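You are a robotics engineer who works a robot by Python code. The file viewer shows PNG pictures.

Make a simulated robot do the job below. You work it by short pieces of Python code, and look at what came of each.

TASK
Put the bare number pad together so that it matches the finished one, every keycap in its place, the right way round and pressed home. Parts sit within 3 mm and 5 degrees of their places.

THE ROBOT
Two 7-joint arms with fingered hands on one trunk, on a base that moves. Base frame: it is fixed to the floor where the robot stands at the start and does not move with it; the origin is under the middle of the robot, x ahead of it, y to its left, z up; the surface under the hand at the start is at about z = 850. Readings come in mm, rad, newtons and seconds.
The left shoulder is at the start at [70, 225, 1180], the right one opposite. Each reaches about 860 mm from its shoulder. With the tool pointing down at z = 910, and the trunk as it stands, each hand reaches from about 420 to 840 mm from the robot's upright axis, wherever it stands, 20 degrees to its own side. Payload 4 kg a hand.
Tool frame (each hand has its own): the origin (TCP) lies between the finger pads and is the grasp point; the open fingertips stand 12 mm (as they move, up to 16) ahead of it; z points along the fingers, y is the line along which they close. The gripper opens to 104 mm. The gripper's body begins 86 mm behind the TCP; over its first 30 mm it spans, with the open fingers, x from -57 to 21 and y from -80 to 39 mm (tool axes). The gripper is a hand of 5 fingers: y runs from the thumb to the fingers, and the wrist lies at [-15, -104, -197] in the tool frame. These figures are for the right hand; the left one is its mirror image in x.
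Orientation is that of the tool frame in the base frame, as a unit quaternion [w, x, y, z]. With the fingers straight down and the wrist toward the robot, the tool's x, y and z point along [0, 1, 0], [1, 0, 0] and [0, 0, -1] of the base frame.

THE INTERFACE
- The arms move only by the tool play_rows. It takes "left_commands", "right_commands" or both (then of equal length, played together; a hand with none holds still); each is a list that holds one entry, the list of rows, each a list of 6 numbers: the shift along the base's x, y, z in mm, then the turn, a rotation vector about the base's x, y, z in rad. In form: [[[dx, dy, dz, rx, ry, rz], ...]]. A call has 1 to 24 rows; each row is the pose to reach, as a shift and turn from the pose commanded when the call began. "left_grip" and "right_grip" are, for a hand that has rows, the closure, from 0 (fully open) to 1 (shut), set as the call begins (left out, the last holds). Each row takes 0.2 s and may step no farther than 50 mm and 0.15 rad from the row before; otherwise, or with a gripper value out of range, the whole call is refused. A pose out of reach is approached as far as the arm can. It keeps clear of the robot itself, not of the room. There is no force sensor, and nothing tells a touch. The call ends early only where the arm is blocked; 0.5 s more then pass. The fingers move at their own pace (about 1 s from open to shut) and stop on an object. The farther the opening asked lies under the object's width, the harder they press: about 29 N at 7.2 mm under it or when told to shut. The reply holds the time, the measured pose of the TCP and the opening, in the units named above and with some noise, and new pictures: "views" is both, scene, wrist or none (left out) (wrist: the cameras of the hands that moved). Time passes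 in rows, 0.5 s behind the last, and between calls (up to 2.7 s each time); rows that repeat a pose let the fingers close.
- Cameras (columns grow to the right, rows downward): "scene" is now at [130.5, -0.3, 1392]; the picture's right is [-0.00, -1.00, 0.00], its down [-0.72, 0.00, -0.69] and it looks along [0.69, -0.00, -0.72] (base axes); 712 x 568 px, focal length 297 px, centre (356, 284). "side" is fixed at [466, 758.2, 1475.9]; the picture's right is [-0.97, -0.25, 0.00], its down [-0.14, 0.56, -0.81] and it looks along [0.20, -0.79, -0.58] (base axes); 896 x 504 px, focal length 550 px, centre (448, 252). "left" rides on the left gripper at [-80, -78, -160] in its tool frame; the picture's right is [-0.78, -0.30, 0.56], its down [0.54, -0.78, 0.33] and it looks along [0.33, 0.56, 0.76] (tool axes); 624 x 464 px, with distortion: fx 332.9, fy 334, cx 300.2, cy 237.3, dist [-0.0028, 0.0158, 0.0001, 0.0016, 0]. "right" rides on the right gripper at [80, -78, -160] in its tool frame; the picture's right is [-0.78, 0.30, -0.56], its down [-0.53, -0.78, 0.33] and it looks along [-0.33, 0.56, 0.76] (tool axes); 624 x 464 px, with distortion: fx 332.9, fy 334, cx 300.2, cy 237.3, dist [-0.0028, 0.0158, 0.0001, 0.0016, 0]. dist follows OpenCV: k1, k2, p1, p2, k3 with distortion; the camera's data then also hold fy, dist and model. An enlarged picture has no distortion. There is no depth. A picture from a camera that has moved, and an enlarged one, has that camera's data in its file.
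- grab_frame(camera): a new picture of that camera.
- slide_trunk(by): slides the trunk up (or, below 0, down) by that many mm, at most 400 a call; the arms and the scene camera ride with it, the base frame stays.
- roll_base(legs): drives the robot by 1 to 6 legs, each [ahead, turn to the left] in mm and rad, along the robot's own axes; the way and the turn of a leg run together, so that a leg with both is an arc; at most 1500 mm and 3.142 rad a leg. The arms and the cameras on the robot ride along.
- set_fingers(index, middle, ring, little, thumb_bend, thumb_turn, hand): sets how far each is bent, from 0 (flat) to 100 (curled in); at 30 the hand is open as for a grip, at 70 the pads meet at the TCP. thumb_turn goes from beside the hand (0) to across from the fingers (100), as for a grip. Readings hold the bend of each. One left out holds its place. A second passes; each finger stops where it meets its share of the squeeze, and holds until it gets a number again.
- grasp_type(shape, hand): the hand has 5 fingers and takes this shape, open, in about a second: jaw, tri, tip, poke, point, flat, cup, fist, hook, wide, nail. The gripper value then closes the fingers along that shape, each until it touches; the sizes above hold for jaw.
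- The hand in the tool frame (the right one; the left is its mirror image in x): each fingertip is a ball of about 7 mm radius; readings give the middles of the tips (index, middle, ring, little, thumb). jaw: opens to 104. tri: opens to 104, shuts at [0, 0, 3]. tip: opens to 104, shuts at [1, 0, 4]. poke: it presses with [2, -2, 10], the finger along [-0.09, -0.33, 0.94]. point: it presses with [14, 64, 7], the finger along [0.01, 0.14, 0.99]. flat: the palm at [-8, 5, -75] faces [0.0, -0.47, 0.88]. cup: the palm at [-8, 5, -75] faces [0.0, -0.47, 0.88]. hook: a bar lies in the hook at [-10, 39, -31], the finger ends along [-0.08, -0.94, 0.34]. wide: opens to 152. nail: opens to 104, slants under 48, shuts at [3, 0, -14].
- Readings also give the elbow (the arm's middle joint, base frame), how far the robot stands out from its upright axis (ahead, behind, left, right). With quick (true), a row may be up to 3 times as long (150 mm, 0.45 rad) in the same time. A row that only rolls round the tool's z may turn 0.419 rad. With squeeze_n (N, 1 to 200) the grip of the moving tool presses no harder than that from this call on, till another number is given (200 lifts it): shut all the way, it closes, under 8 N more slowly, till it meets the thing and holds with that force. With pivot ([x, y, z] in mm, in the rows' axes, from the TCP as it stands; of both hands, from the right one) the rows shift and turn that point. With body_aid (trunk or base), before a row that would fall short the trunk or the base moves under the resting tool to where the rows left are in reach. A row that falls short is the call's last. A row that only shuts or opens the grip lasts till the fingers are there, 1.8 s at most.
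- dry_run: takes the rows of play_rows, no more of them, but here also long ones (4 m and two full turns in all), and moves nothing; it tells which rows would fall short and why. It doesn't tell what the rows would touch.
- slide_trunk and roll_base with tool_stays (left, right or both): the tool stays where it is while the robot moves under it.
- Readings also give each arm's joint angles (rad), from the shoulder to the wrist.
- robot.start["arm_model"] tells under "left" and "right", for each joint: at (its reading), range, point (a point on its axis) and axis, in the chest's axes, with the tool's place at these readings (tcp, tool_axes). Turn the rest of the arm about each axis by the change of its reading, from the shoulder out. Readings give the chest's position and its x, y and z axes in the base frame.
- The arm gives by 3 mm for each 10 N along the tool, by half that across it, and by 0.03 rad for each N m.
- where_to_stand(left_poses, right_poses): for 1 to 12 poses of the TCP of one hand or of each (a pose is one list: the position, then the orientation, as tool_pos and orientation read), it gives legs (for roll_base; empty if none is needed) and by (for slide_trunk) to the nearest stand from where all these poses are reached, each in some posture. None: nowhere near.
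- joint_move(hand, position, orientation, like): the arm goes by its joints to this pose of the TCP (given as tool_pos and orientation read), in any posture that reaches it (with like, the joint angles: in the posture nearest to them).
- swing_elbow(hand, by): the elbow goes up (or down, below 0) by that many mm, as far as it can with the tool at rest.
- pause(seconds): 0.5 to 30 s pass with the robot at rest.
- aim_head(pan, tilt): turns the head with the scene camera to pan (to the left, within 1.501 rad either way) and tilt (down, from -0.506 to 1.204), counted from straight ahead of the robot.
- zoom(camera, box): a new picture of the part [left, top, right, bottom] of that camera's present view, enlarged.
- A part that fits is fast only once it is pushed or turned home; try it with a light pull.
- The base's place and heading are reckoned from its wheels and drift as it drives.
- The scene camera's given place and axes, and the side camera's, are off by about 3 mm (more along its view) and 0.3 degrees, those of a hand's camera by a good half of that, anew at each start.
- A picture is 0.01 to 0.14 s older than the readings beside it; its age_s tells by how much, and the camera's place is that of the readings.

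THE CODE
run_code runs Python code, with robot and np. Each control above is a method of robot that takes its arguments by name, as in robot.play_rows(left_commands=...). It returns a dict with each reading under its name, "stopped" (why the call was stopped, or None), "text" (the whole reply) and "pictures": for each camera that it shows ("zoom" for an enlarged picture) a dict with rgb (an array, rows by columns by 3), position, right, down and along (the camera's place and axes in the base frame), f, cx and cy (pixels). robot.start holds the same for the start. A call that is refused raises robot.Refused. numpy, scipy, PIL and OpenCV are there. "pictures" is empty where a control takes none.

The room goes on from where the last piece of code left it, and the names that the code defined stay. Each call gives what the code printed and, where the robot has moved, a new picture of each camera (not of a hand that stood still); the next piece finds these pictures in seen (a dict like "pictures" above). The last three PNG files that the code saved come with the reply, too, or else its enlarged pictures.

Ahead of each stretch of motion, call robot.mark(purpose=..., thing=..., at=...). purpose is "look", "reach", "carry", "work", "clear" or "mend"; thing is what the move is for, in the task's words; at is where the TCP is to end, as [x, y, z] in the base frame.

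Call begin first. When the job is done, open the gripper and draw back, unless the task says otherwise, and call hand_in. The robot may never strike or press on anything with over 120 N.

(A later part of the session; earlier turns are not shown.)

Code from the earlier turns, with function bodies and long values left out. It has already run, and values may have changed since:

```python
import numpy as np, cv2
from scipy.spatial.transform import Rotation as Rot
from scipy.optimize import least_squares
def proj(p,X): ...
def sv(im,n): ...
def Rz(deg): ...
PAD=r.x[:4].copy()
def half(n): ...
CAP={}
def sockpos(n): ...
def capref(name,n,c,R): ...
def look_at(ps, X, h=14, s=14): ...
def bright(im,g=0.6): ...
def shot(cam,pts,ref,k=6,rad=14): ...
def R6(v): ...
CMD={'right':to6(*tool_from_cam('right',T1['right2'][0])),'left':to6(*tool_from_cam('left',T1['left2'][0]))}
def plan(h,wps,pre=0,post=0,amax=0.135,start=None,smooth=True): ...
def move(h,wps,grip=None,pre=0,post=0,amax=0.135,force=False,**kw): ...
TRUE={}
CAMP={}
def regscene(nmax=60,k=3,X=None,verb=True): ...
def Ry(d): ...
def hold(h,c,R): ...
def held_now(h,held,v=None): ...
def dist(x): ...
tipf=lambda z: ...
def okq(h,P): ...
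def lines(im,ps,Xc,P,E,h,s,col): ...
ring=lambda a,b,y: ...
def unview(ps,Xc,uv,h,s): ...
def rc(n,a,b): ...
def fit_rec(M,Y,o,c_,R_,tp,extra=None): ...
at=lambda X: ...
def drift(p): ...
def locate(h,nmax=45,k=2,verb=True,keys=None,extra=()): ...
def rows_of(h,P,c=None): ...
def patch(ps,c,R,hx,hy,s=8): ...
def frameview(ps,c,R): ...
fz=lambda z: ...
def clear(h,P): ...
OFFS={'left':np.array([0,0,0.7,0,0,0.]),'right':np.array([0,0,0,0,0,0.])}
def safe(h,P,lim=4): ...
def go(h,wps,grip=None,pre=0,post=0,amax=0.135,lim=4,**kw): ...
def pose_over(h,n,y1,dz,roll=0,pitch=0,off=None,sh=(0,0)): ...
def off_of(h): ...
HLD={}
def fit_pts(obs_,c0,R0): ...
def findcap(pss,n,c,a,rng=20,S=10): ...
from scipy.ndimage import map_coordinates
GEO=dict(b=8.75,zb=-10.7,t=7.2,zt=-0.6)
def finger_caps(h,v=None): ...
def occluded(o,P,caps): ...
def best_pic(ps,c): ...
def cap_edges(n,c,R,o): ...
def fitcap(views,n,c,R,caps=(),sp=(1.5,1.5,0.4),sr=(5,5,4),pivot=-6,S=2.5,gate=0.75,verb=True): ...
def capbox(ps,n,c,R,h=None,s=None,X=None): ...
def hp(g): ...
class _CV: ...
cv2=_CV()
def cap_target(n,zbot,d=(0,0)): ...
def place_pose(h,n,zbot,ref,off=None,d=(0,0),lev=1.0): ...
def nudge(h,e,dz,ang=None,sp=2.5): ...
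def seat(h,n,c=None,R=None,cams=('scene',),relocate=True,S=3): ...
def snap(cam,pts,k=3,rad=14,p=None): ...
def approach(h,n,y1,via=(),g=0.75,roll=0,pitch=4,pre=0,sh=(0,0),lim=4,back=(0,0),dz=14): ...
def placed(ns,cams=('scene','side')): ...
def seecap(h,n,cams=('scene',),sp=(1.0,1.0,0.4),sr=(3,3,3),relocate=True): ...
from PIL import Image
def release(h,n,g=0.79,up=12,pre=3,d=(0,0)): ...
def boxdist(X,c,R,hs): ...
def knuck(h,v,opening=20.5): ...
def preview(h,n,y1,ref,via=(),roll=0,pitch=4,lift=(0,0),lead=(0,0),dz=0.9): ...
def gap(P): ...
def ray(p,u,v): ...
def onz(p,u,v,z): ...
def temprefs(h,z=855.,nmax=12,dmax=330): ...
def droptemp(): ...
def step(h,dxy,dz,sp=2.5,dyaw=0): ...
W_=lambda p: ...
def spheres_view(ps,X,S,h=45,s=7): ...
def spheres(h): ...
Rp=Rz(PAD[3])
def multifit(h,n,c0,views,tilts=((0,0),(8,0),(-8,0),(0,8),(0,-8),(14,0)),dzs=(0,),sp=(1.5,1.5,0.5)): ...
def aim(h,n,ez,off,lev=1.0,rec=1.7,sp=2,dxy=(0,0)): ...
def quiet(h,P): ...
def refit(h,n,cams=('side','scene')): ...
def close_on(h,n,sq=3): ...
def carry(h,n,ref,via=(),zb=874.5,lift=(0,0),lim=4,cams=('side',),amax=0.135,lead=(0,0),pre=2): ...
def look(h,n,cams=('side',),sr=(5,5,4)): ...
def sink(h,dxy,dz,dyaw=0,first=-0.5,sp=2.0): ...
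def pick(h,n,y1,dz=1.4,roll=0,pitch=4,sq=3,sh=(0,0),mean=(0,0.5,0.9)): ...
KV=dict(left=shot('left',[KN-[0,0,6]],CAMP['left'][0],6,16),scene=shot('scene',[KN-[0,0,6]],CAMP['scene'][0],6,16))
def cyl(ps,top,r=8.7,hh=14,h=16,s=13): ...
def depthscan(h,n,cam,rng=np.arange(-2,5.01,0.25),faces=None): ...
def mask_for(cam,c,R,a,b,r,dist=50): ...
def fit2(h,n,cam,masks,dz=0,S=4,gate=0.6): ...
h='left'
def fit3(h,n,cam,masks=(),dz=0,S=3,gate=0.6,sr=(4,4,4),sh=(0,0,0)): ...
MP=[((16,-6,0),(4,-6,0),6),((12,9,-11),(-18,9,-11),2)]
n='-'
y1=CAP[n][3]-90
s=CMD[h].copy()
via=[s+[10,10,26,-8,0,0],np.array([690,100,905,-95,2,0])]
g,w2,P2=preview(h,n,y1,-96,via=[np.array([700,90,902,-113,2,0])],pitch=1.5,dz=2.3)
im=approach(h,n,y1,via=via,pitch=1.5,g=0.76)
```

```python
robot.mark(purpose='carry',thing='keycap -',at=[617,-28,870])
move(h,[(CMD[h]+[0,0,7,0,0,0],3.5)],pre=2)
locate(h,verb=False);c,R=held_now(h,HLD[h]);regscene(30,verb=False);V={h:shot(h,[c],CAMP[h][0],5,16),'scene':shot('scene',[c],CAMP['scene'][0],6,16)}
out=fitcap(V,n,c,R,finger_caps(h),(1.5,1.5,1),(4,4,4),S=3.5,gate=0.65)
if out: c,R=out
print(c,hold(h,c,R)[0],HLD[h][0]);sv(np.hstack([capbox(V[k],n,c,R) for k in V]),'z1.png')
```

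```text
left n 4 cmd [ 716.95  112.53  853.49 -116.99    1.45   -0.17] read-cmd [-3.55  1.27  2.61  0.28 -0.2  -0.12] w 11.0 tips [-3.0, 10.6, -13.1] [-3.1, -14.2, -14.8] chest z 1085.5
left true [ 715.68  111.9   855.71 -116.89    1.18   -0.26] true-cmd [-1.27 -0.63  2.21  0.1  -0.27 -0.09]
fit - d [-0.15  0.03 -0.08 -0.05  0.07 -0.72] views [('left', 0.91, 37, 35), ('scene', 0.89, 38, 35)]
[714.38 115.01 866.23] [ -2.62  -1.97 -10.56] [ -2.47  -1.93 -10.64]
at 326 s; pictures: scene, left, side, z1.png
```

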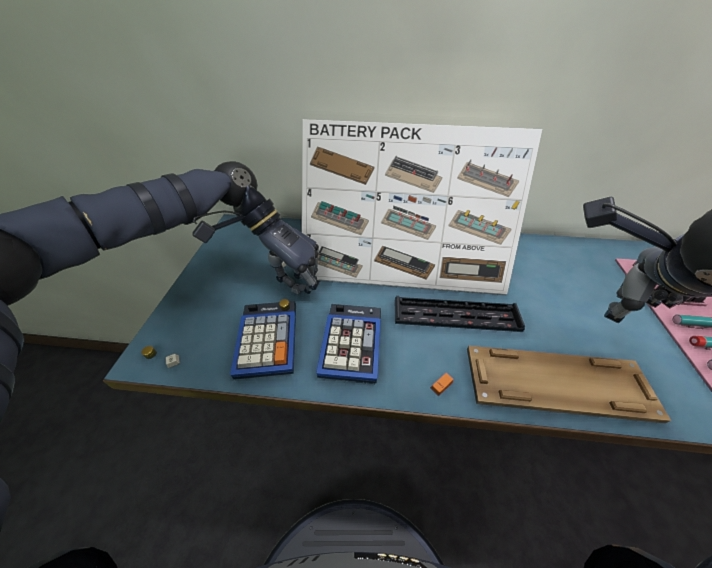

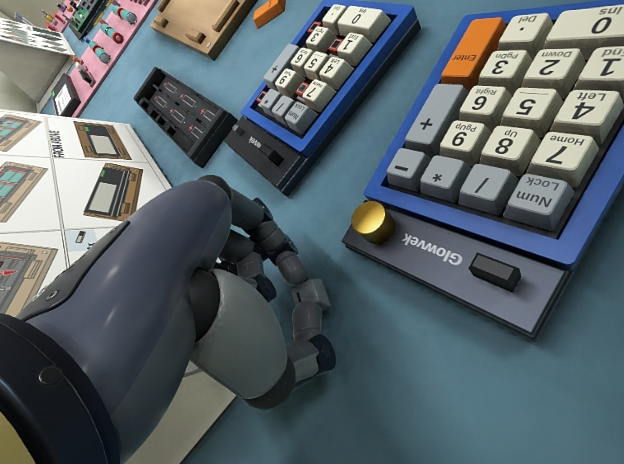

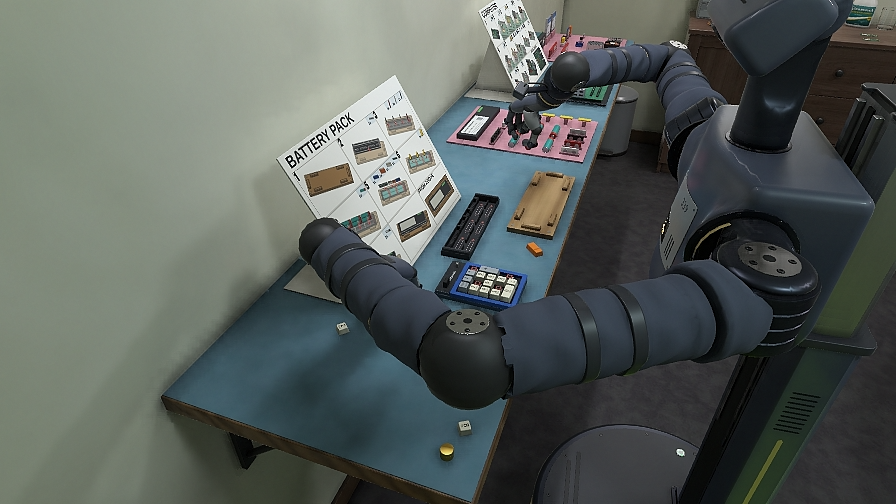

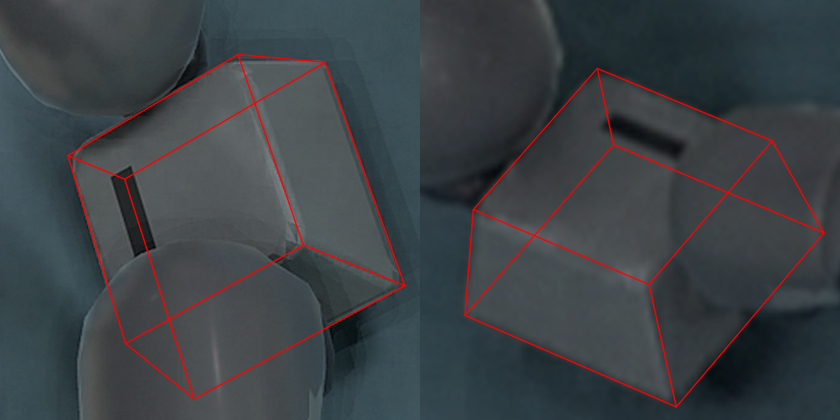

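```python
HLD[h]=hold(h,c,R);OFFS['left']=np.array([0.2,0.5,1.0,0,0,-0.1])
w=place_pose(h,n,874.5,-96,OFFS[h]);s=CMD[h].copy()
go(h,[(s+[-4,-4,22,0,0,0],14),(np.array([692,80,898,-111,1.4,0]),28),(w+[8,10,22,0,0,0],30),(w+[0,0,6,0,0,0],14),(w,4)])
e,ang=look(h,n,('scene',))
```

```text
left n 12 cmd [618.62 -29.35 873.95 -95.32   1.09  -0.7 ] read-cmd [-1.82  1.45  1.75  0.05  0.09 -0.04] w 11.0 tips [-3.0, 10.6, -13.1] [-3.1, -14.2, -14.8] chest z 1081.9
left true [619.26 -28.36 874.81 -95.46   1.17  -0.67] true-cmd [ 0.64  0.99  0.86 -0.14  0.09  0.03]
shift in hand [ 0.09 -0.17  0.  ]
fit - d [ 0.01 -0.02 -0.02 -0.05 -0.08 -0.02] views [('left', 0.93, 36, 32), ('scene', 0.92, 42, 34)]
stem tip vs socket [0.5  0.31 3.06] angles [-0.32 -0.25 -0.18]
[ -2.53  -1.78 -10.53] balls [array([  0.15, -11.96,  16.88]), array([-0.2 , 12.87, 18.07])]
at 328 s; pictures: scene, left, side, z1.png
```

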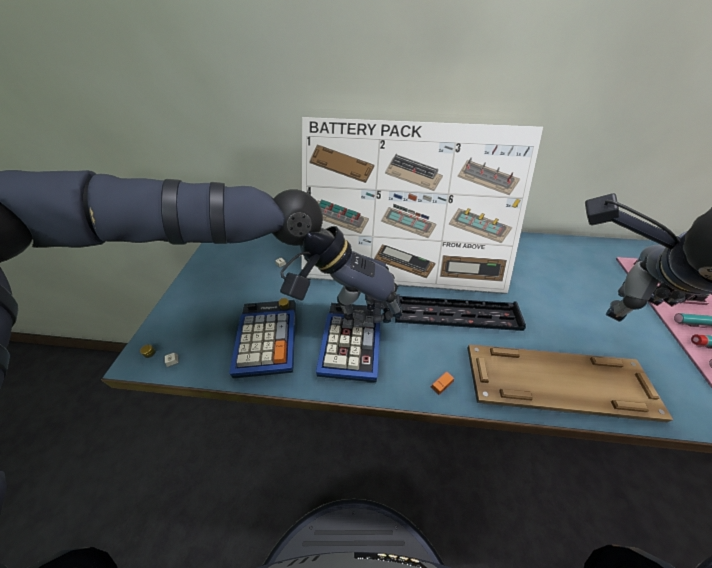

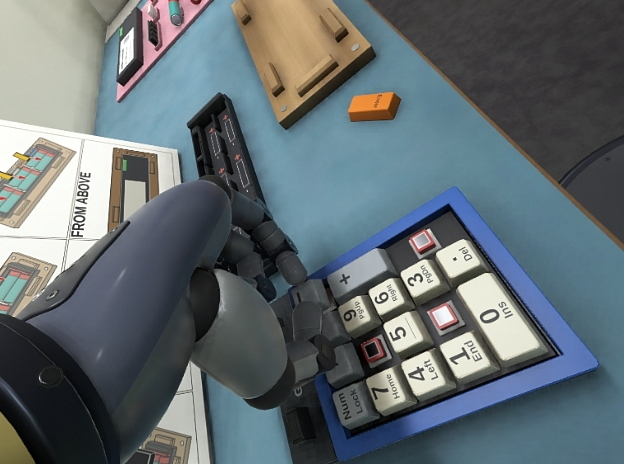

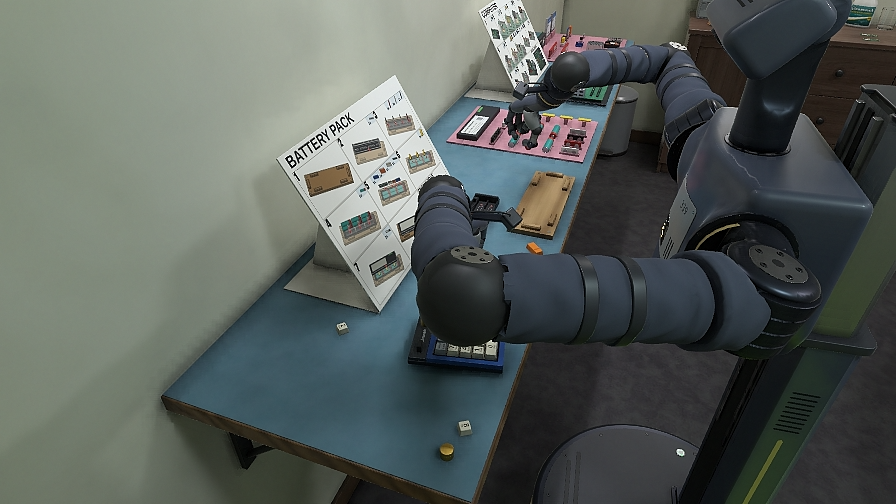

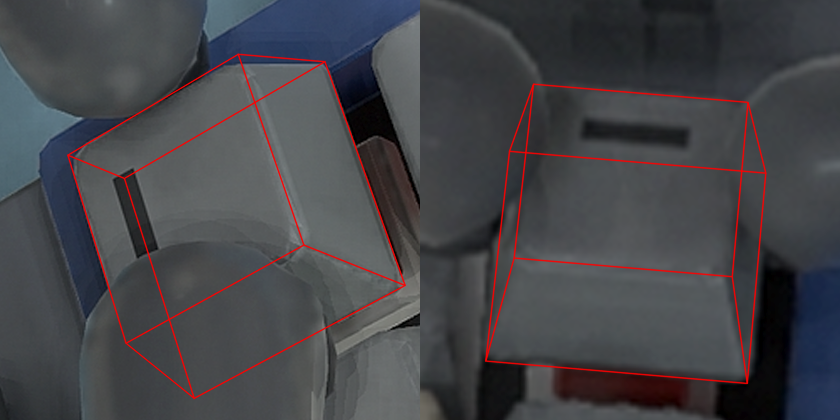

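```python
step(h,(-0.25,-0.1),-3.9,2.0);e,ang=look(h,n,('scene',))
```

```text
left n 2 cmd [618.36 -29.42 870.05 -95.32   1.09  -0.7 ] read-cmd [-1.46 -0.38  1.65  0.17  0.09 -0.05] w 11.0 tips [-3.0, 10.6, -13.1] [-3.1, -14.2, -14.8] chest z 1081.9
left true [619.07 -29.46 870.37 -95.43   1.18  -0.68] true-cmd [ 0.71 -0.04  0.32 -0.11  0.09  0.03]
shift in hand [-0.06  0.1   0.11]
fit - d [-0.04  0.03  0.06 -0.06  0.06 -0.02] views [('left', 0.91, 37, 33), ('scene', 0.9, 42, 32)]
stem tip vs socket [ 0.31 -0.69 -1.22] angles [-0.42 -0.12 -0.16]
[ -2.63  -1.91 -10.71] balls [array([  0.08, -13.08,  12.44]), array([-0.28, 11.75, 13.63])]
at 329 s; pictures: scene, left, side, z1.png
```

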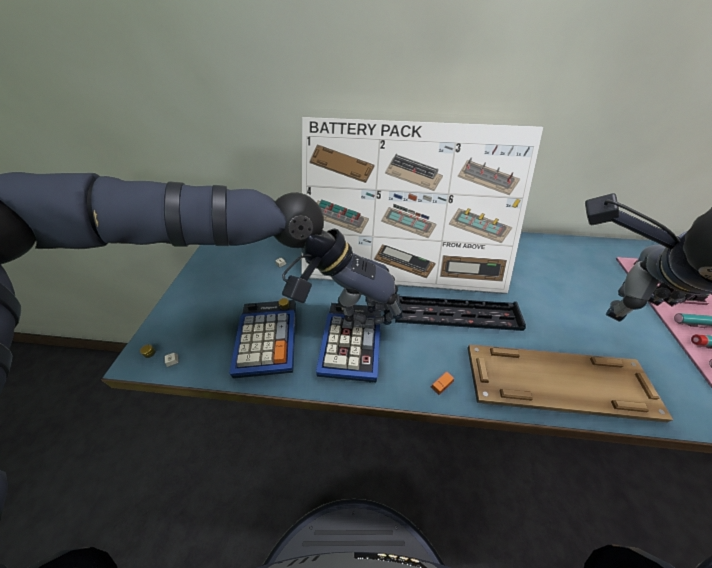

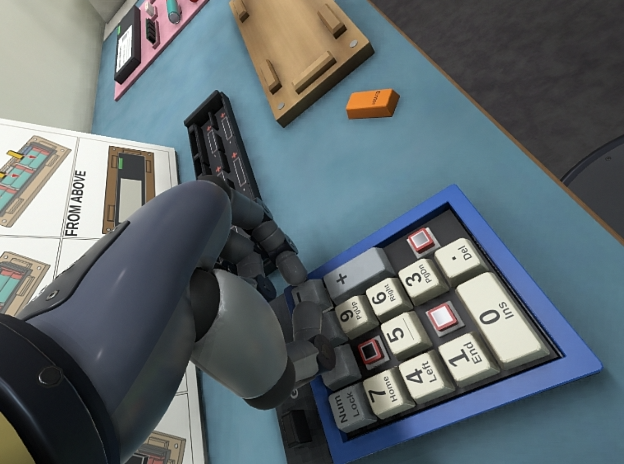

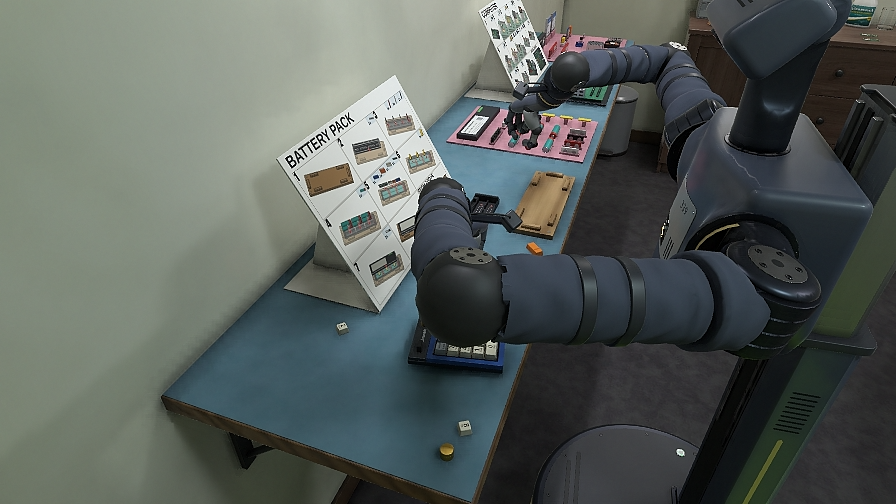

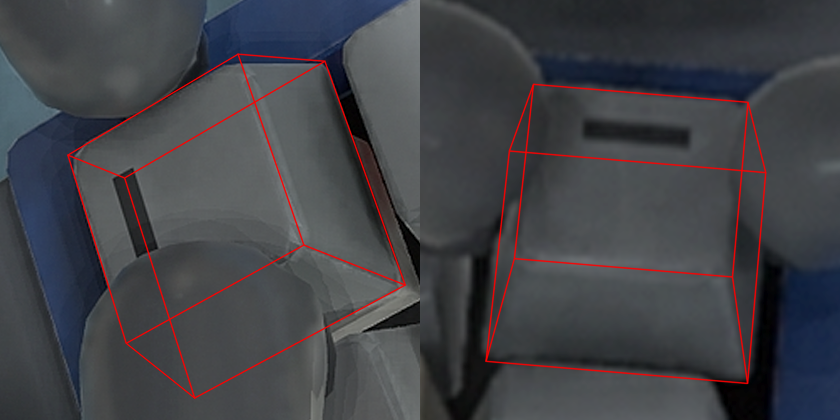

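```python
sink(h,(-0.1,0.3),-1.9,first=-0.4);e,ang=look(h,n,('scene',))
```

```text
left n 2 cmd [618.3  -29.11 868.15 -95.32   1.09  -0.7 ] read-cmd [-1.5   2.01  2.05  0.16  0.09  0.07] w 11.0 tips [-3.0, 10.6, -13.1] [-3.1, -14.2, -14.8] chest z 1082.0
left true [618.7  -28.32 869.09 -95.45   1.19  -0.65] true-cmd [ 0.4   0.79  0.94 -0.14  0.1   0.06]
shift in hand [ 0.01 -0.02 -0.08]
fit - d [ 0.04 -0.01 -0.07  0.03  0.13 -0.16] views [('left', 0.91, 37, 32), ('scene', 0.91, 27, 21)]
stem tip vs socket [-0.2   0.36 -2.64] angles [-0.4   0.24 -0.85]
[ -2.57  -1.87 -10.56] balls [array([ -0.42, -11.98,  11.16]), array([-0.77, 12.85, 12.35])]
at 330 s; pictures: scene, side, z1.png
```

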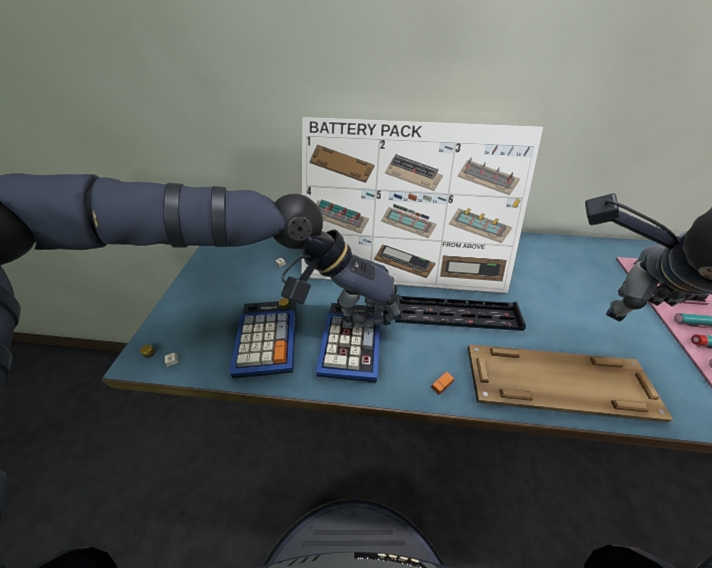

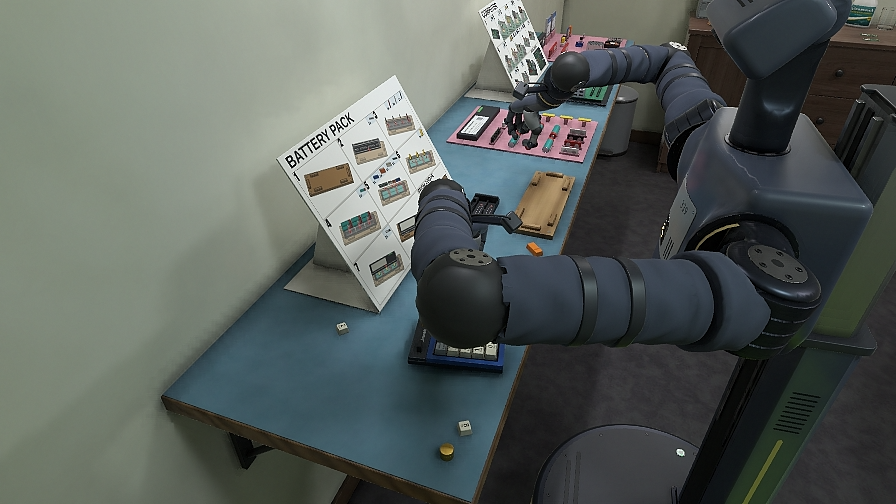

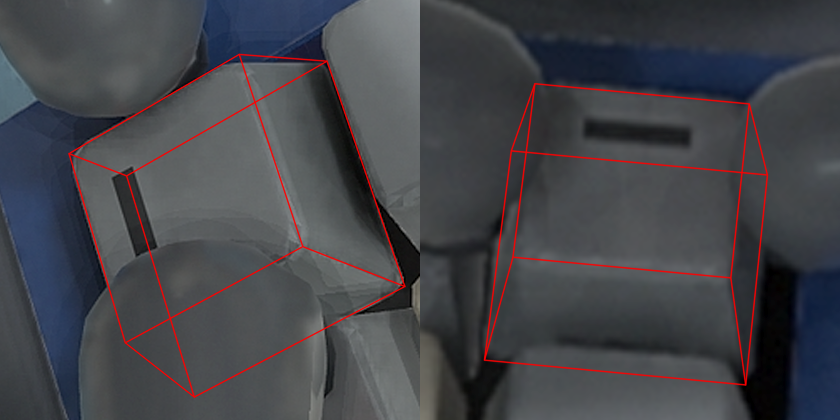

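```python
release(h,'-',0.82);n='8';y1=CAP[n][3];s=CMD[h].copy();OFFS['left']=np.array([0.3,0.1,0.9,0,0,-0.1])
via=[s+[-3,22,26,-4,1,0],np.array([566,262,905,-145,4,0])]
g,w2,P2=preview(h,n,y1,-6,via=[np.array([575,270,905,-143,4,0]),np.array([620,120,910,-75,4,0])],dz=3.2)
P=plan(h,[(v,40) for v in via]+[(g+[0,0,29,0,0,0],40),(g,15)]);print(quiet(h,np.vstack([P,P2])))
im=approach(h,n,y1,via=via,g=0.77);sv(im,'z1.png');sv(placed('-*',('scene',)),'z2.png')
```

```text
left n 5 cmd [618.3  -29.11 880.15 -95.32   1.09  -0.7 ] read-cmd [-2.1   1.01  2.55  0.16  0.09  0.07] w 18.1 tips [-2.5, 16.4, -13.1] [-3.1, -17.2, -15.9] chest z 1085.9
ok
left n 12 cmd [ 557.44  297.47  858.15 -153.8     4.      0.1 ] read-cmd [-3.34  2.43  2.35  0.45 -0.09 -0.11] w 23.1 tips [-2.2, 18.4, -13.1] [-2.7, -19.6, -14.1] chest z 1085.9
left true [ 556.97  297.49  859.39 -153.36    3.83    0.16] true-cmd [-0.47  0.02  1.24  0.44 -0.17  0.06]
fit 8 d [ 0.02  0.12 -0.    0.03  0.   -0.19] views [('left', 0.96, 49, 39)]
balls [array([20.91,  0.63, 14.59]), array([-17.07,  -0.16,  13.04])]
fit - d [ 0.    0.13  0.12 -0.28 -0.04 -0.57] views [('scene', 0.88, 55, 42)]
  seat - [-0.    0.18] z 876.71 ang [-0.28 -0.04 -0.57]
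fit * d [-0.02 -0.24 -0.27 -0.41  0.02  0.74] views [('scene', 0.84, 40, 33)]
  seat * [-0.02 -0.17] z 876.33 ang [-0.41  0.02  0.74]
at 335 s; pictures: scene, left, side, z1.png, z2.png
```

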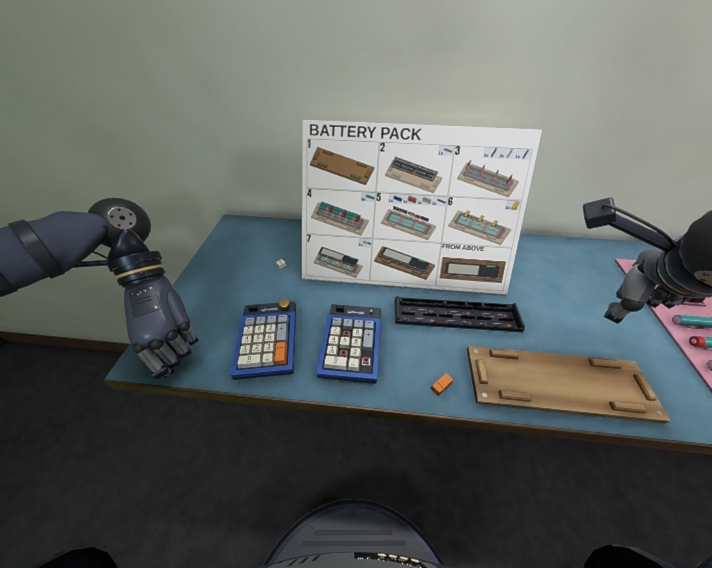

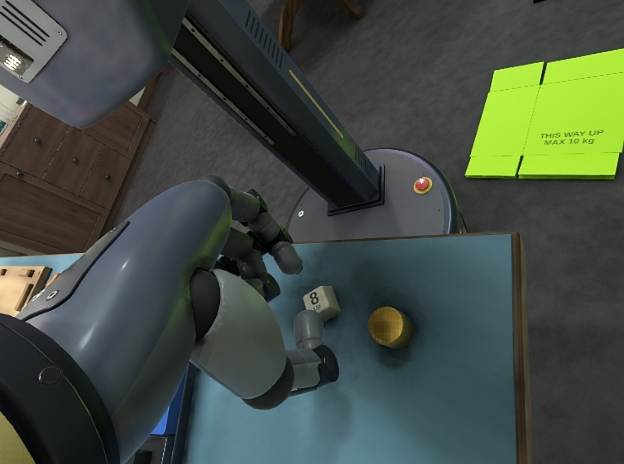

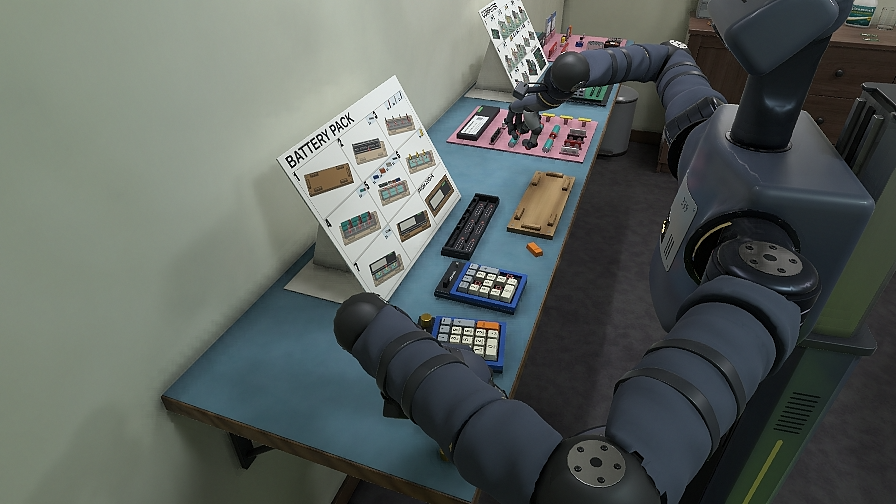

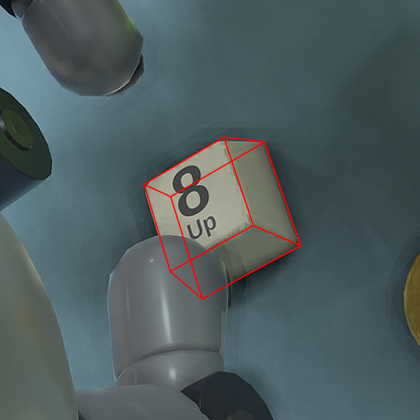

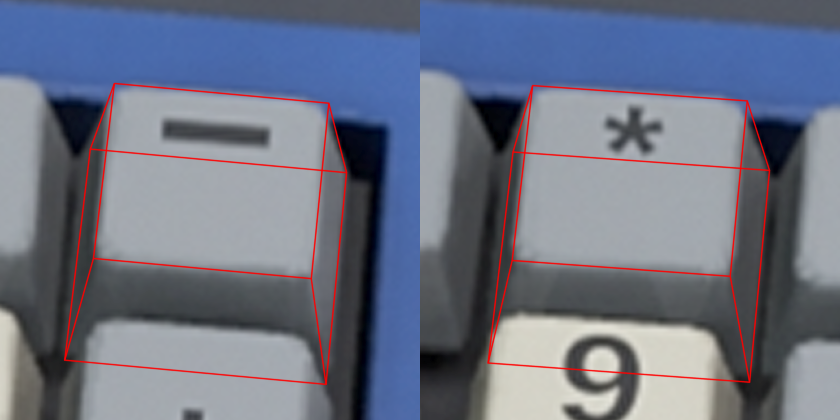

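```python
capref('K-','-',cap_target('-',865.5),Rz(PAD[3]-0.5))
KN=np.array([573.3,345.0,862.]);KV['left2']=shot('left',[KN-[0,0,4]],CAMP['left'][0],6,14)
sv(np.hstack([bright(patch(KV['left2'],KN,np.eye(3),12,12,30)),cyl(KV['left2'],KN,h=15,s=24)]),'z2.png')
print(temprefs(h,z=848.))
sv(pick(h,n,y1,dz=3.0,pitch=4,mean=(0,0,1.3)),'z1.png');droptemp()
```

```text
5
left n 3 cmd [ 557.97  297.56  846.48 -154.23    4.17   -0.06] read-cmd [-3.07  1.14  2.42  0.32 -0.26  0.07] w 23.1 tips [-2.2, 18.4, -13.1] [-2.7, -19.6, -14.1] chest z 1089.2
left n 1 cmd [ 557.97  297.56  846.48 -154.23    4.17   -0.06] read-cmd [-2.47  2.34  3.32  0.32 -0.35  0.01] w 9.0 tips [-4.3, 10.6, -11.1] [-2.3, -15.2, -14.8] chest z 1089.0
left true [ 558.76  297.76  849.09 -153.42    3.98    0.06] true-cmd [ 0.78  0.2   2.62  0.82 -0.19  0.12]
fit 8 d [-0.8  -0.38 -0.03  0.13 -0.08  0.04] views [('left', 0.96, 37, 34)]
balls [array([12.33, -0.58,  1.81]), array([-13.67,   1.26,   3.75])]
held [ -3.64  -1.82 -10.13]
at 337 s; pictures: scene, left, side, z2.png, z1.png
```

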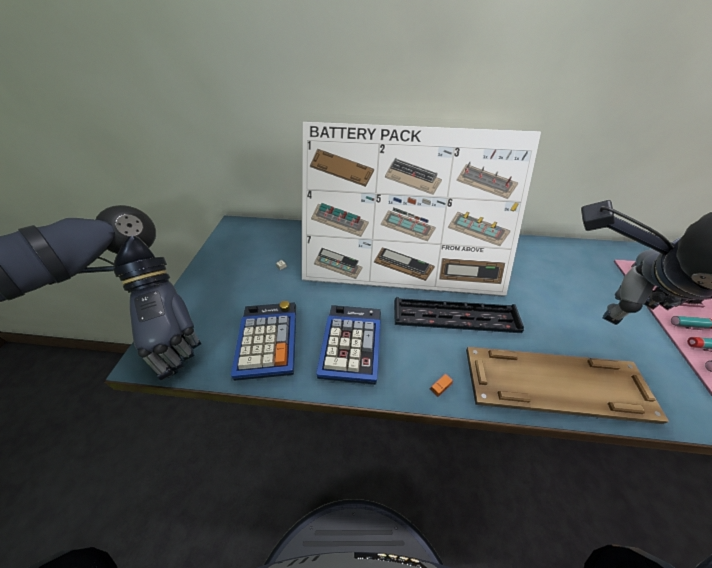

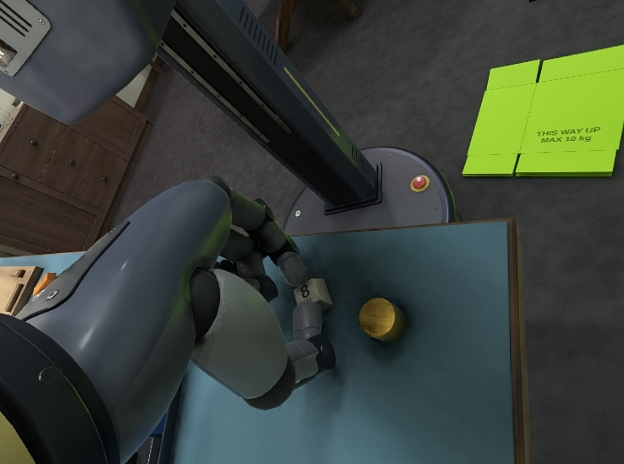

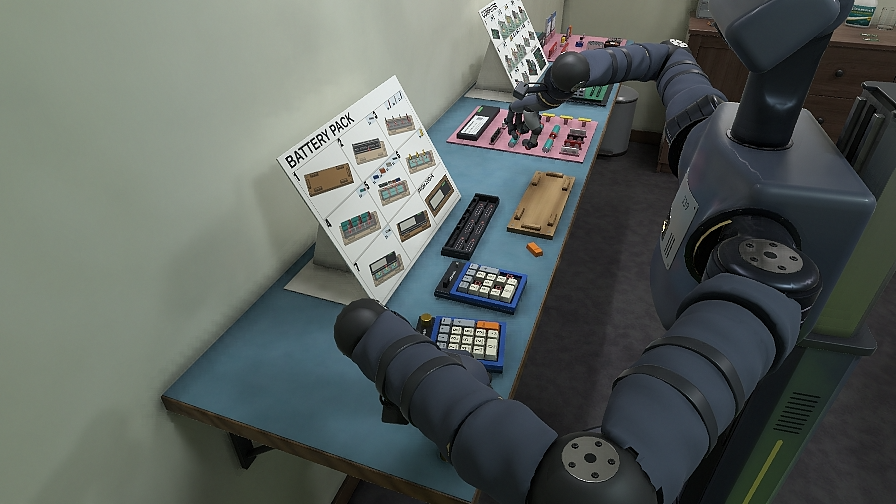

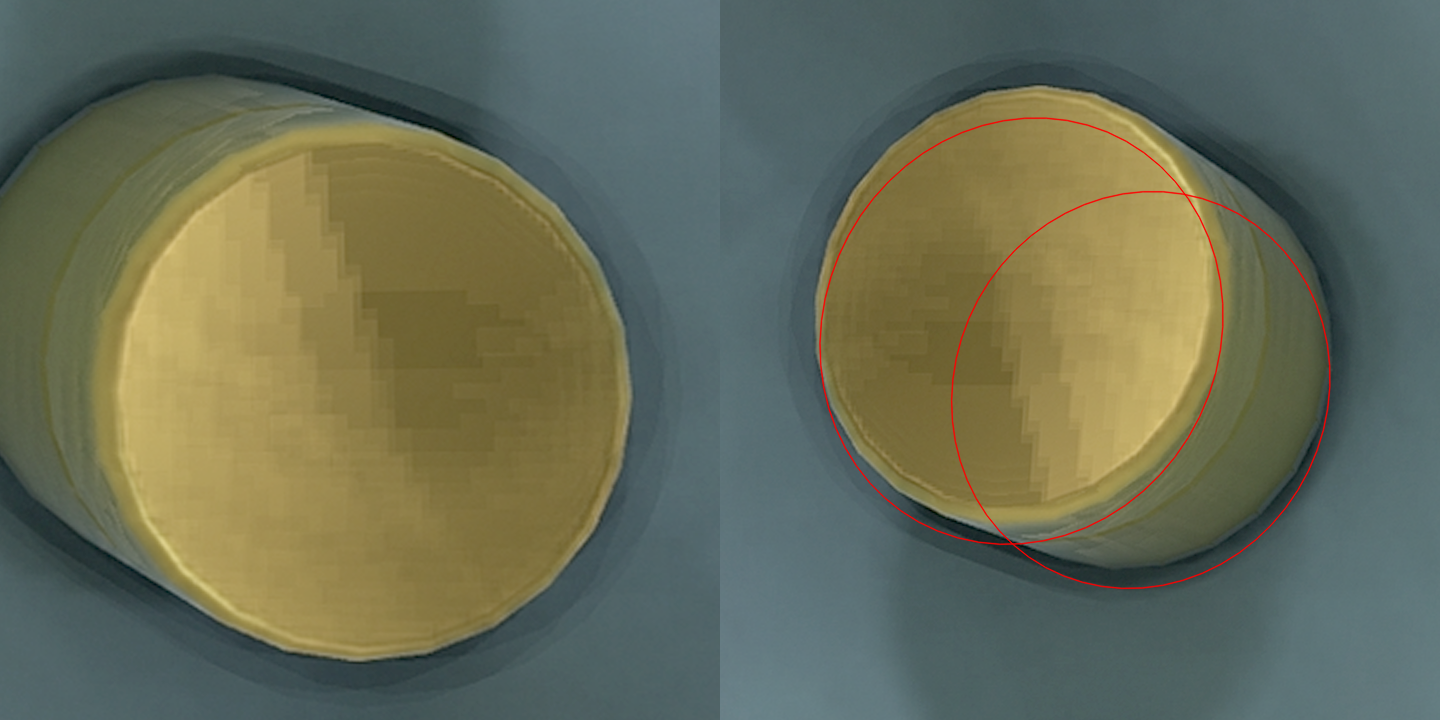

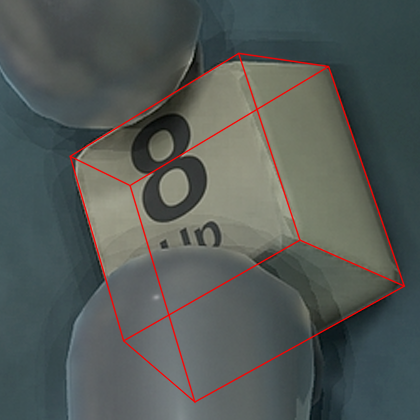

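```python
OFFS['left']=np.array([0.4,0.6,0.8,0,-0.1,-0.1])
im,e,ang=carry(h,n,-6,via=[np.array([575,270,903,-143,4,0]),np.array([620,120,908,-75,4,0])],zb=876,lead=(2,4),cams=('side',),amax=0.14);sv(im,'z1.png')
```

```text
left n 29 cmd [604.15  16.1  876.21  -5.73   3.99   0.03] read-cmd [-2.05  2.1   3.09  0.39  0.24 -0.32] w 8.0 tips [-4.0, 10.7, -13.5] [-1.5, -15.4, -14.5] chest z 1087.2
left true [604.42  16.4  877.81  -5.56   4.13  -0.13] true-cmd [ 0.26  0.3   1.59  0.17  0.14 -0.16]
shift in hand [-1.76 -0.72 -0.23]
fit 8 d [ 0.02  0.04 -0.03  0.77 -0.48  0.36] views [('left', 0.91, 48, 35)]
stem tip vs socket [-1.57 -0.14  5.28] angles [ 4.86 -1.85  0.91]
[-4.39 -3.63 -9.98] balls [array([12.12, -0.55, 20.77]), array([-14.01,   1.72,  19.88])]
at 344 s; pictures: scene, left, side, z1.png
```

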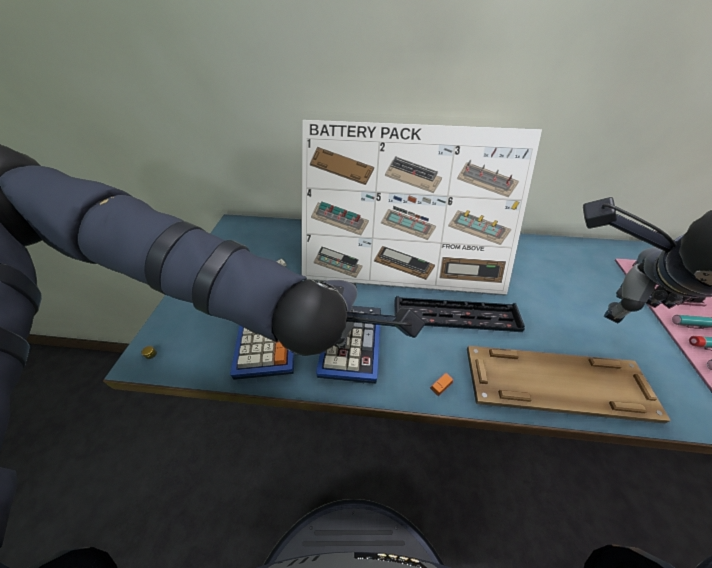

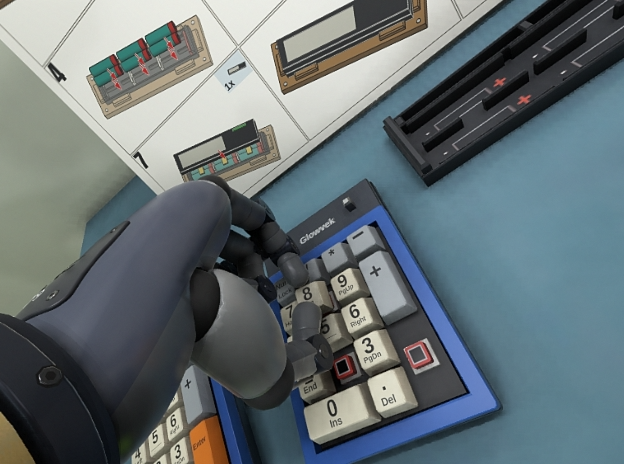

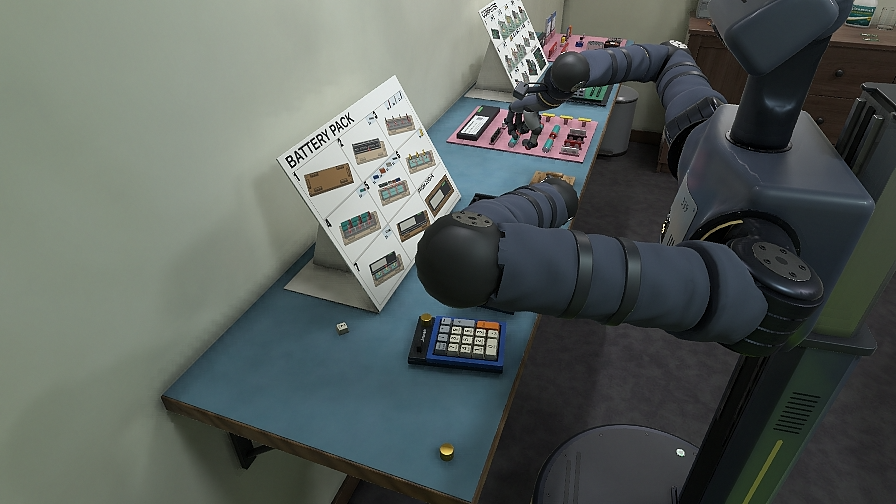

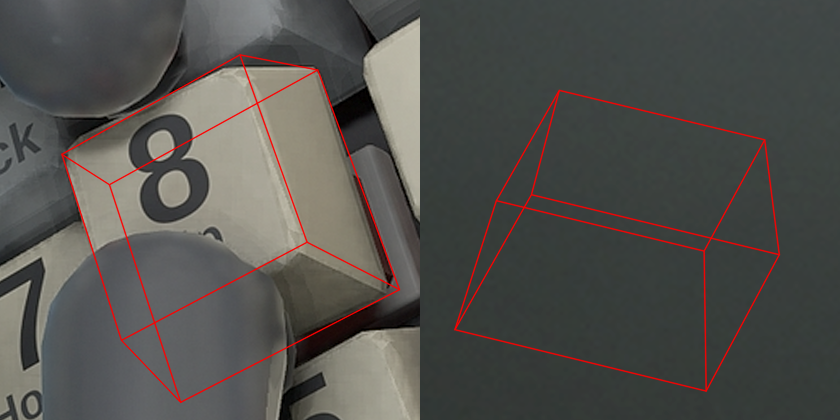

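```python
import glob,os,json
fs=sorted(glob.glob('*_zoom.png'),key=lambda f:int(f.split('_')[0]));print(len(fs),fs[-12:])
for f in fs[-14:]:
    I=Image.open(f);print(f,I.size,{k:str(v)[:260] for k,v in I.info.items()})
```

```text
0 []
at 344 s; pictures: none, as the robot has not moved
```

```python
fs=sorted(glob.glob('pics/*_zoom.png'),key=lambda f:int(os.path.basename(f).split('_')[0]));print(len(fs))
for f in fs[-12:]:
    I=Image.open(f);print(f,I.size,{k:str(v)[:300] for k,v in I.info.items()})
```

```text
1007
pics/2349_zoom.png (624, 458) {}
pics/2354_zoom.png (624, 458) {}
pics/2355_zoom.png (624, 458) {}
pics/2356_zoom.png (624, 458) {}
pics/2358_zoom.png (624, 458) {}
pics/2364_zoom.png (624, 458) {}
pics/2365_zoom.png (624, 458) {}
pics/2366_zoom.png (624, 458) {}
pics/2367_zoom.png (624, 458) {}
pics/2368_zoom.png (624, 458) {}
pics/2370_zoom.png (624, 458) {}
pics/2372_zoom.png (896, 504) {}
at 344 s; pictures: none, as the robot has not moved
```

```python
print([f for f in os.listdir('pics') if f.startswith('2349') or f.startswith('2370')])
ims=[np.array(Image.open(f).convert('RGB')) for f in ('pics/2349_zoom.png','pics/2370_zoom.png')]
sv(np.hstack([bright(i) for i in ims]),'z1.png');print(GEO)
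```

```text
['2370_zoom.png', '2370_zoom.json', '2349_zoom.json', '2349_zoom.png']
{'b': 8.75, 'zb': -10.45, 't': 7.2, 'zt': -0.6}
at 344 s; pictures: z1.png
```

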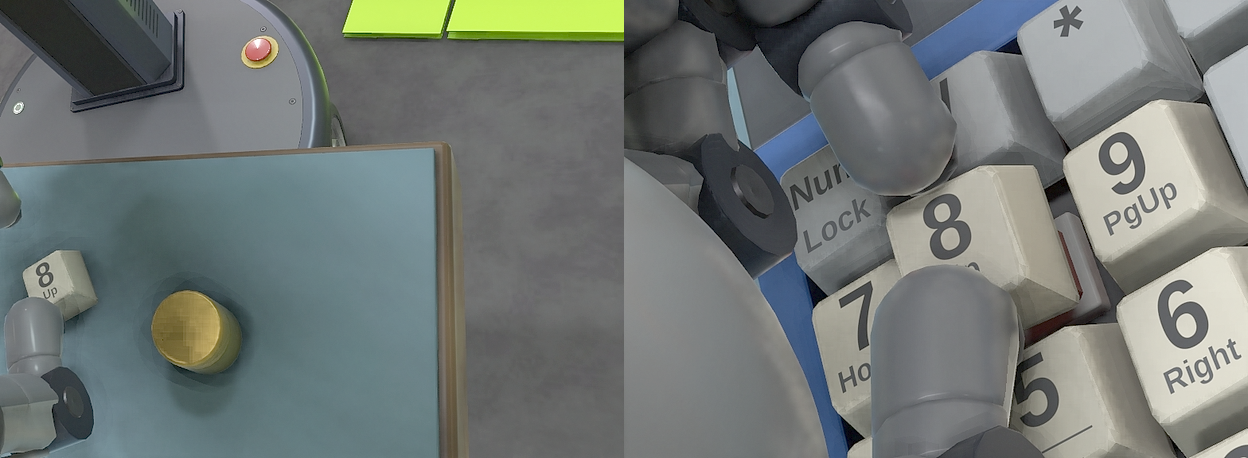

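```python
J=json.load(open('pics/2358_zoom.json'));print(J)
old=dict(CAMP[h][0]);old.update(f=J['f'],cx=J['cx']-0.5,cy=J['cy']-0.5,rgb=np.array(Image.open('pics/2358_zoom.png').convert('RGB')));old.pop('fy',None)
c1,R1_=held_now(h,HLD[h]);new=shot(h,[c1],CAMP[h][0],5,16);print({k:new[0].get(k) for k in('f','fy','cx','cy')})
if 'fy' in J: old['fy']=J['fy']
v=TRUE[h];c_old=v[:3]+R6(v)@np.array([-3.64,-1.82,-10.13])
out=fitcap({h:[old]},n,c_old,Rp,finger_caps(h),(0.5,0.5,0.05),(1,1,3));c_old,R_old=out;print(hold(h,c_old,R_old)[0],np.degrees(Rot.from_matrix(Rp.T@R_old).as_rotvec()))
sv(np.hstack([bright(look_at([old],c_old-[0,0,4],15,22)[0]),bright(look_at(new,c1-[0,0,4],15,22)[0])]),'z1.png')
```

```text
{'position': [600.5, 410.6, 1004.8], 'right': [-0.1097, 0.8092, -0.5772], 'down': [0.9124, -0.1484, -0.3813], 'along': [-0.3943, -0.5685, -0.7221], 'f': 1663.5, 'cx': 293.4, 'cy': -48.5, 'age_s': 0.035}
{'f': 1663.5, 'fy': None, 'cx': 277.7, 'cy': -63.8}
fit 8 d [ 0.03 -0.   -0.    0.13 -0.11  0.06] views [('left', 0.89, 42, 38)]
[ -3.66  -1.8  -10.13] [ 0.13 -0.11  0.06]
at 344 s; pictures: z1.png
```

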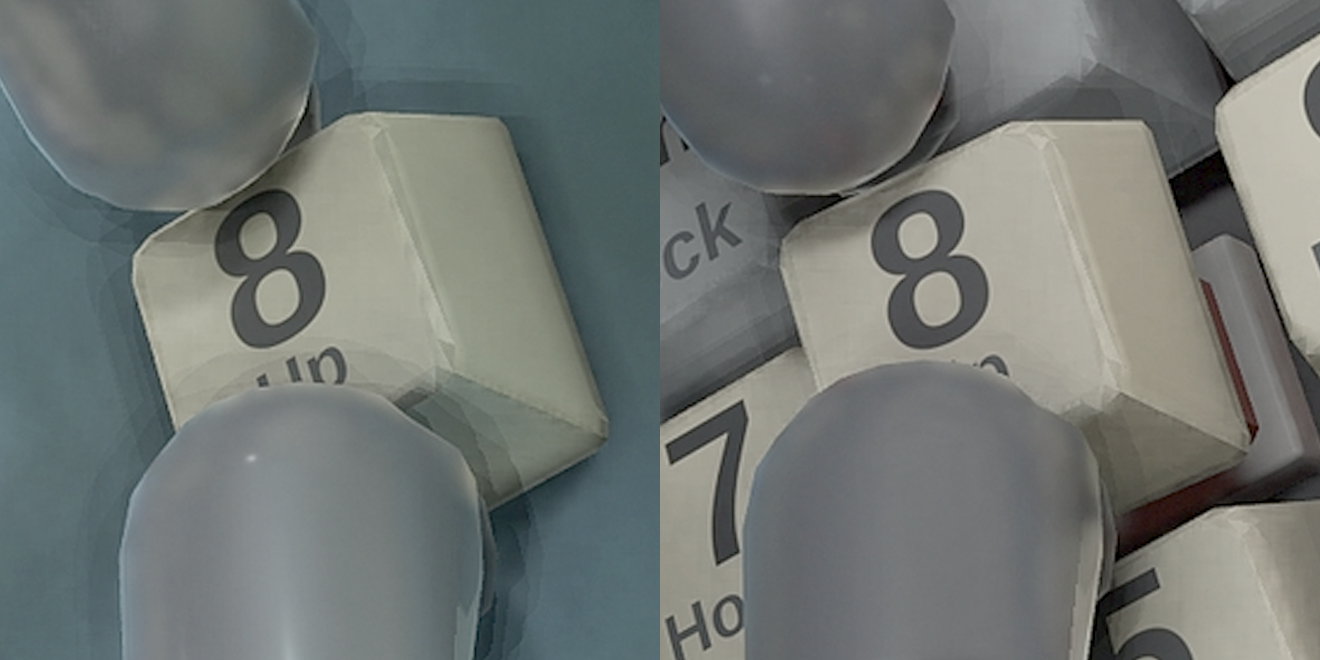

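```python
def sdf_cap(P,n):
    hx,hy=half(n);r=0.7;z=P[...,2];w=7.1+(8.8-7.1)*np.clip(-z/11,0,1)
    q=np.stack([np.abs(P[...,0])-(w+hx-r),np.abs(P[...,1])-(w+hy-r),np.abs(z+5.5)-(5.5-r)],-1)
    return np.linalg.norm(np.maximum(q,0),axis=-1)+np.minimum(q.max(-1),0)-r
def edge_model(p,n,c,R,caps):
    g=cv2.GaussianBlur(p['rgb'].astype(np.float32),(0,0),1.2);gx=np.stack([cv2.Sobel(g[...,k],cv2.CV_32F,1,0)/8 for k in range(3)],-1).mean(-1);gy=np.stack([cv2.Sobel(g[...,k],cv2.CV_32F,0,1)/8 for k in range(3)],-1).mean(-1)
    m=np.hypot(gx,gy);E=cv2.Canny((gx*32).astype(np.int16),(gy*32).astype(np.int16),60,110,L2gradient=True);vv,uu=np.nonzero(E);nn=np.c_[gx[vv,uu],gy[vv,uu]]/m[vv,uu][:,None]
    ss=np.arange(-1.5,1.51,0.1);pr=map_coordinates(m,[vv[:,None]+nn[:,1:]*ss,uu[:,None]+nn[:,:1]*ss],order=3);s0=ss[pr.argmax(1)];uv=np.c_[uu,vv]+nn*s0[:,None]
    D=np.array([ray(p,*q) for q in uv]);o=np.array(p['position']);t=np.linalg.norm(c-o)+np.arange(-14,24,0.1)
    L=(o+D[:,None]*t[None,:,None]-c)@R;S=sdf_cap(L,n);hit=(S<0).any(1);j=np.where(hit,(S<0).argmax(1),S.argmin(1));Lp=L[np.arange(len(j)),j];sm=S.min(1)
    glyph=hit&(Lp[:,2]>-0.25)&(np.abs(Lp[:,:2]).max(1)<6.0)&(m[vv,uu]>8);sil=np.abs(sm)<0.4;Lp[sil]=L[np.arange(len(j)),S.argmin(1)][sil]
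    big=[(a,b,r_+1.5) for a,b,r_ in caps];ok=(glyph|sil)&~occluded(o,Lp@R.T+c,big)
    tw=np.array([ray(p,*(q+np.array([-a[1],a[0]])*3)) for q,a in zip(uv[ok],nn[ok])]);dd=np.linalg.norm(Lp[ok]@R.T+c-o,axis=1);Tn=((o+tw*dd[:,None]-c)@R)-Lp[ok]
    return Lp[ok],Tn/np.linalg.norm(Tn,axis=1)[:,None],glyph[ok]
def edge_fit(p,M,c0,R0,caps,zfix=None):
    Lp,Tn,gl=M;g=cv2.GaussianBlur(p['rgb'].astype(np.float32).mean(-1),(0,0),1.2);o=np.array(p['position']);u=(c0-o)/abs((c0-o)[2]);x=np.zeros(6)
    pose=lambda x:(c0+[x[0],x[1],0]+u*x[2],R0@Rot.from_rotvec(np.radians(x[3:])).as_matrix())
    for rng in (8,6,4,3,2,2,2):
        c,R=pose(x);Pw=Lp@R.T+c;vis_=~occluded(o,Pw,[(a,b,r_+1.2) for a,b,r_ in caps]);uv=proj(p,Pw);d=proj(p,Pw+Tn@R.T*0.3)-uv;nn=np.c_[d[:,1],-d[:,0]]/np.linalg.norm(d,axis=1)[:,None]
        ss=np.arange(-rng,rng+.01,0.1);Q=uv[:,None]+nn[:,None]*ss[None,:,None];gr=np.gradient(map_coordinates(g,[Q[...,1],Q[...,0]],order=3),axis=1)*10;gr=np.where(gl[:,None],gr,np.abs(gr));j=gr.argmax(1);ok=vis_&(j>0)&(j<len(ss)-1)&(gr.max(1)>2);Qm=Q[np.arange(len(j)),j]
        def f(x):
            c,R=pose(x);return np.r_[((proj(p,Lp[ok]@R.T+c)-Qm[ok])*nn[ok]).sum(1),x[2]*(100 if zfix else 0.02)]
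        s_=least_squares(f,x,loss='cauchy',f_scale=0.5);x=s_.x
    res=f(x)[:-1];return (*pose(x),x,ok.sum(),np.sqrt(np.mean(np.minimum(res**2,1))),Lp[ok],res)
M8=edge_model(old,n,c_old,R_old,finger_caps(h));print(len(M8[0]),M8[2].sum());o=np.array(CAMP[h][0]['position']);u=(c1-o)/abs((c1-o)[2])
for dz,zf in ((0,1),(1,1),(2,1),(3,1),(4,1),(1.5,0)):
    c,R,x,k,rms,Lk,res=edge_fit(new[0],M8,c1+u*dz,Rp@Rot.from_rotvec(np.radians([7,-5,0])).as_matrix(),finger_caps(h),zf)
    print(dz,zf,round(x[2],2),k,round(rms,3),'stem',Rp.T@(c+R@[0,0,-11]-sockpos(n)),np.degrees(Rot.from_matrix(Rp.T@R).as_rotvec()),'held',hold(h,c,R)[0])
im=bright(new[0]['rgb'].astype(np.uint8)).copy();im=cv2.resize(im,None,fx=2,fy=2,interpolation=cv2.INTER_CUBIC)
for q,e_ in zip(proj(new[0],Lk@R.T+c),res): cv2.circle(im,(int(q[0]*2+1),int(q[1]*2+1)),1,(255,0,0) if abs(e_)<0.7 else (0,0,255),-1)
sv(im,'z1.png')
```

```text
624 280
0 1 0.0 523 0.545 stem [-1.34 -0.    5.3 ] [ 5.62 -3.43 -0.84] held [-4.39 -3.71 -9.99]
1 1 0.0 480 0.292 stem [-0.52  0.62  4.33] [ 6.04 -4.61 -2.69] held [-3.83 -3.21 -8.95]
2 1 -0.0 480 0.319 stem [0.05 1.07 3.32] [ 5.66 -4.54 -3.04] held [-3.31 -2.7  -7.91]
3 1 -0.0 472 0.523 stem [0.61 1.46 2.31] [ 5.07 -4.41 -2.9 ] held [-2.81 -2.18 -6.88]
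4 1 -0.0 396 0.447 stem [1.21 1.85 1.3 ] [ 4.51 -4.47 -2.73] held [-2.32 -1.65 -5.83]
1.5 0 -0.14 479 0.234 stem [-0.3   0.8   3.97] [ 5.95 -4.64 -2.88] held [-3.64 -3.03 -8.58]
at 344 s; pictures: z1.png
```

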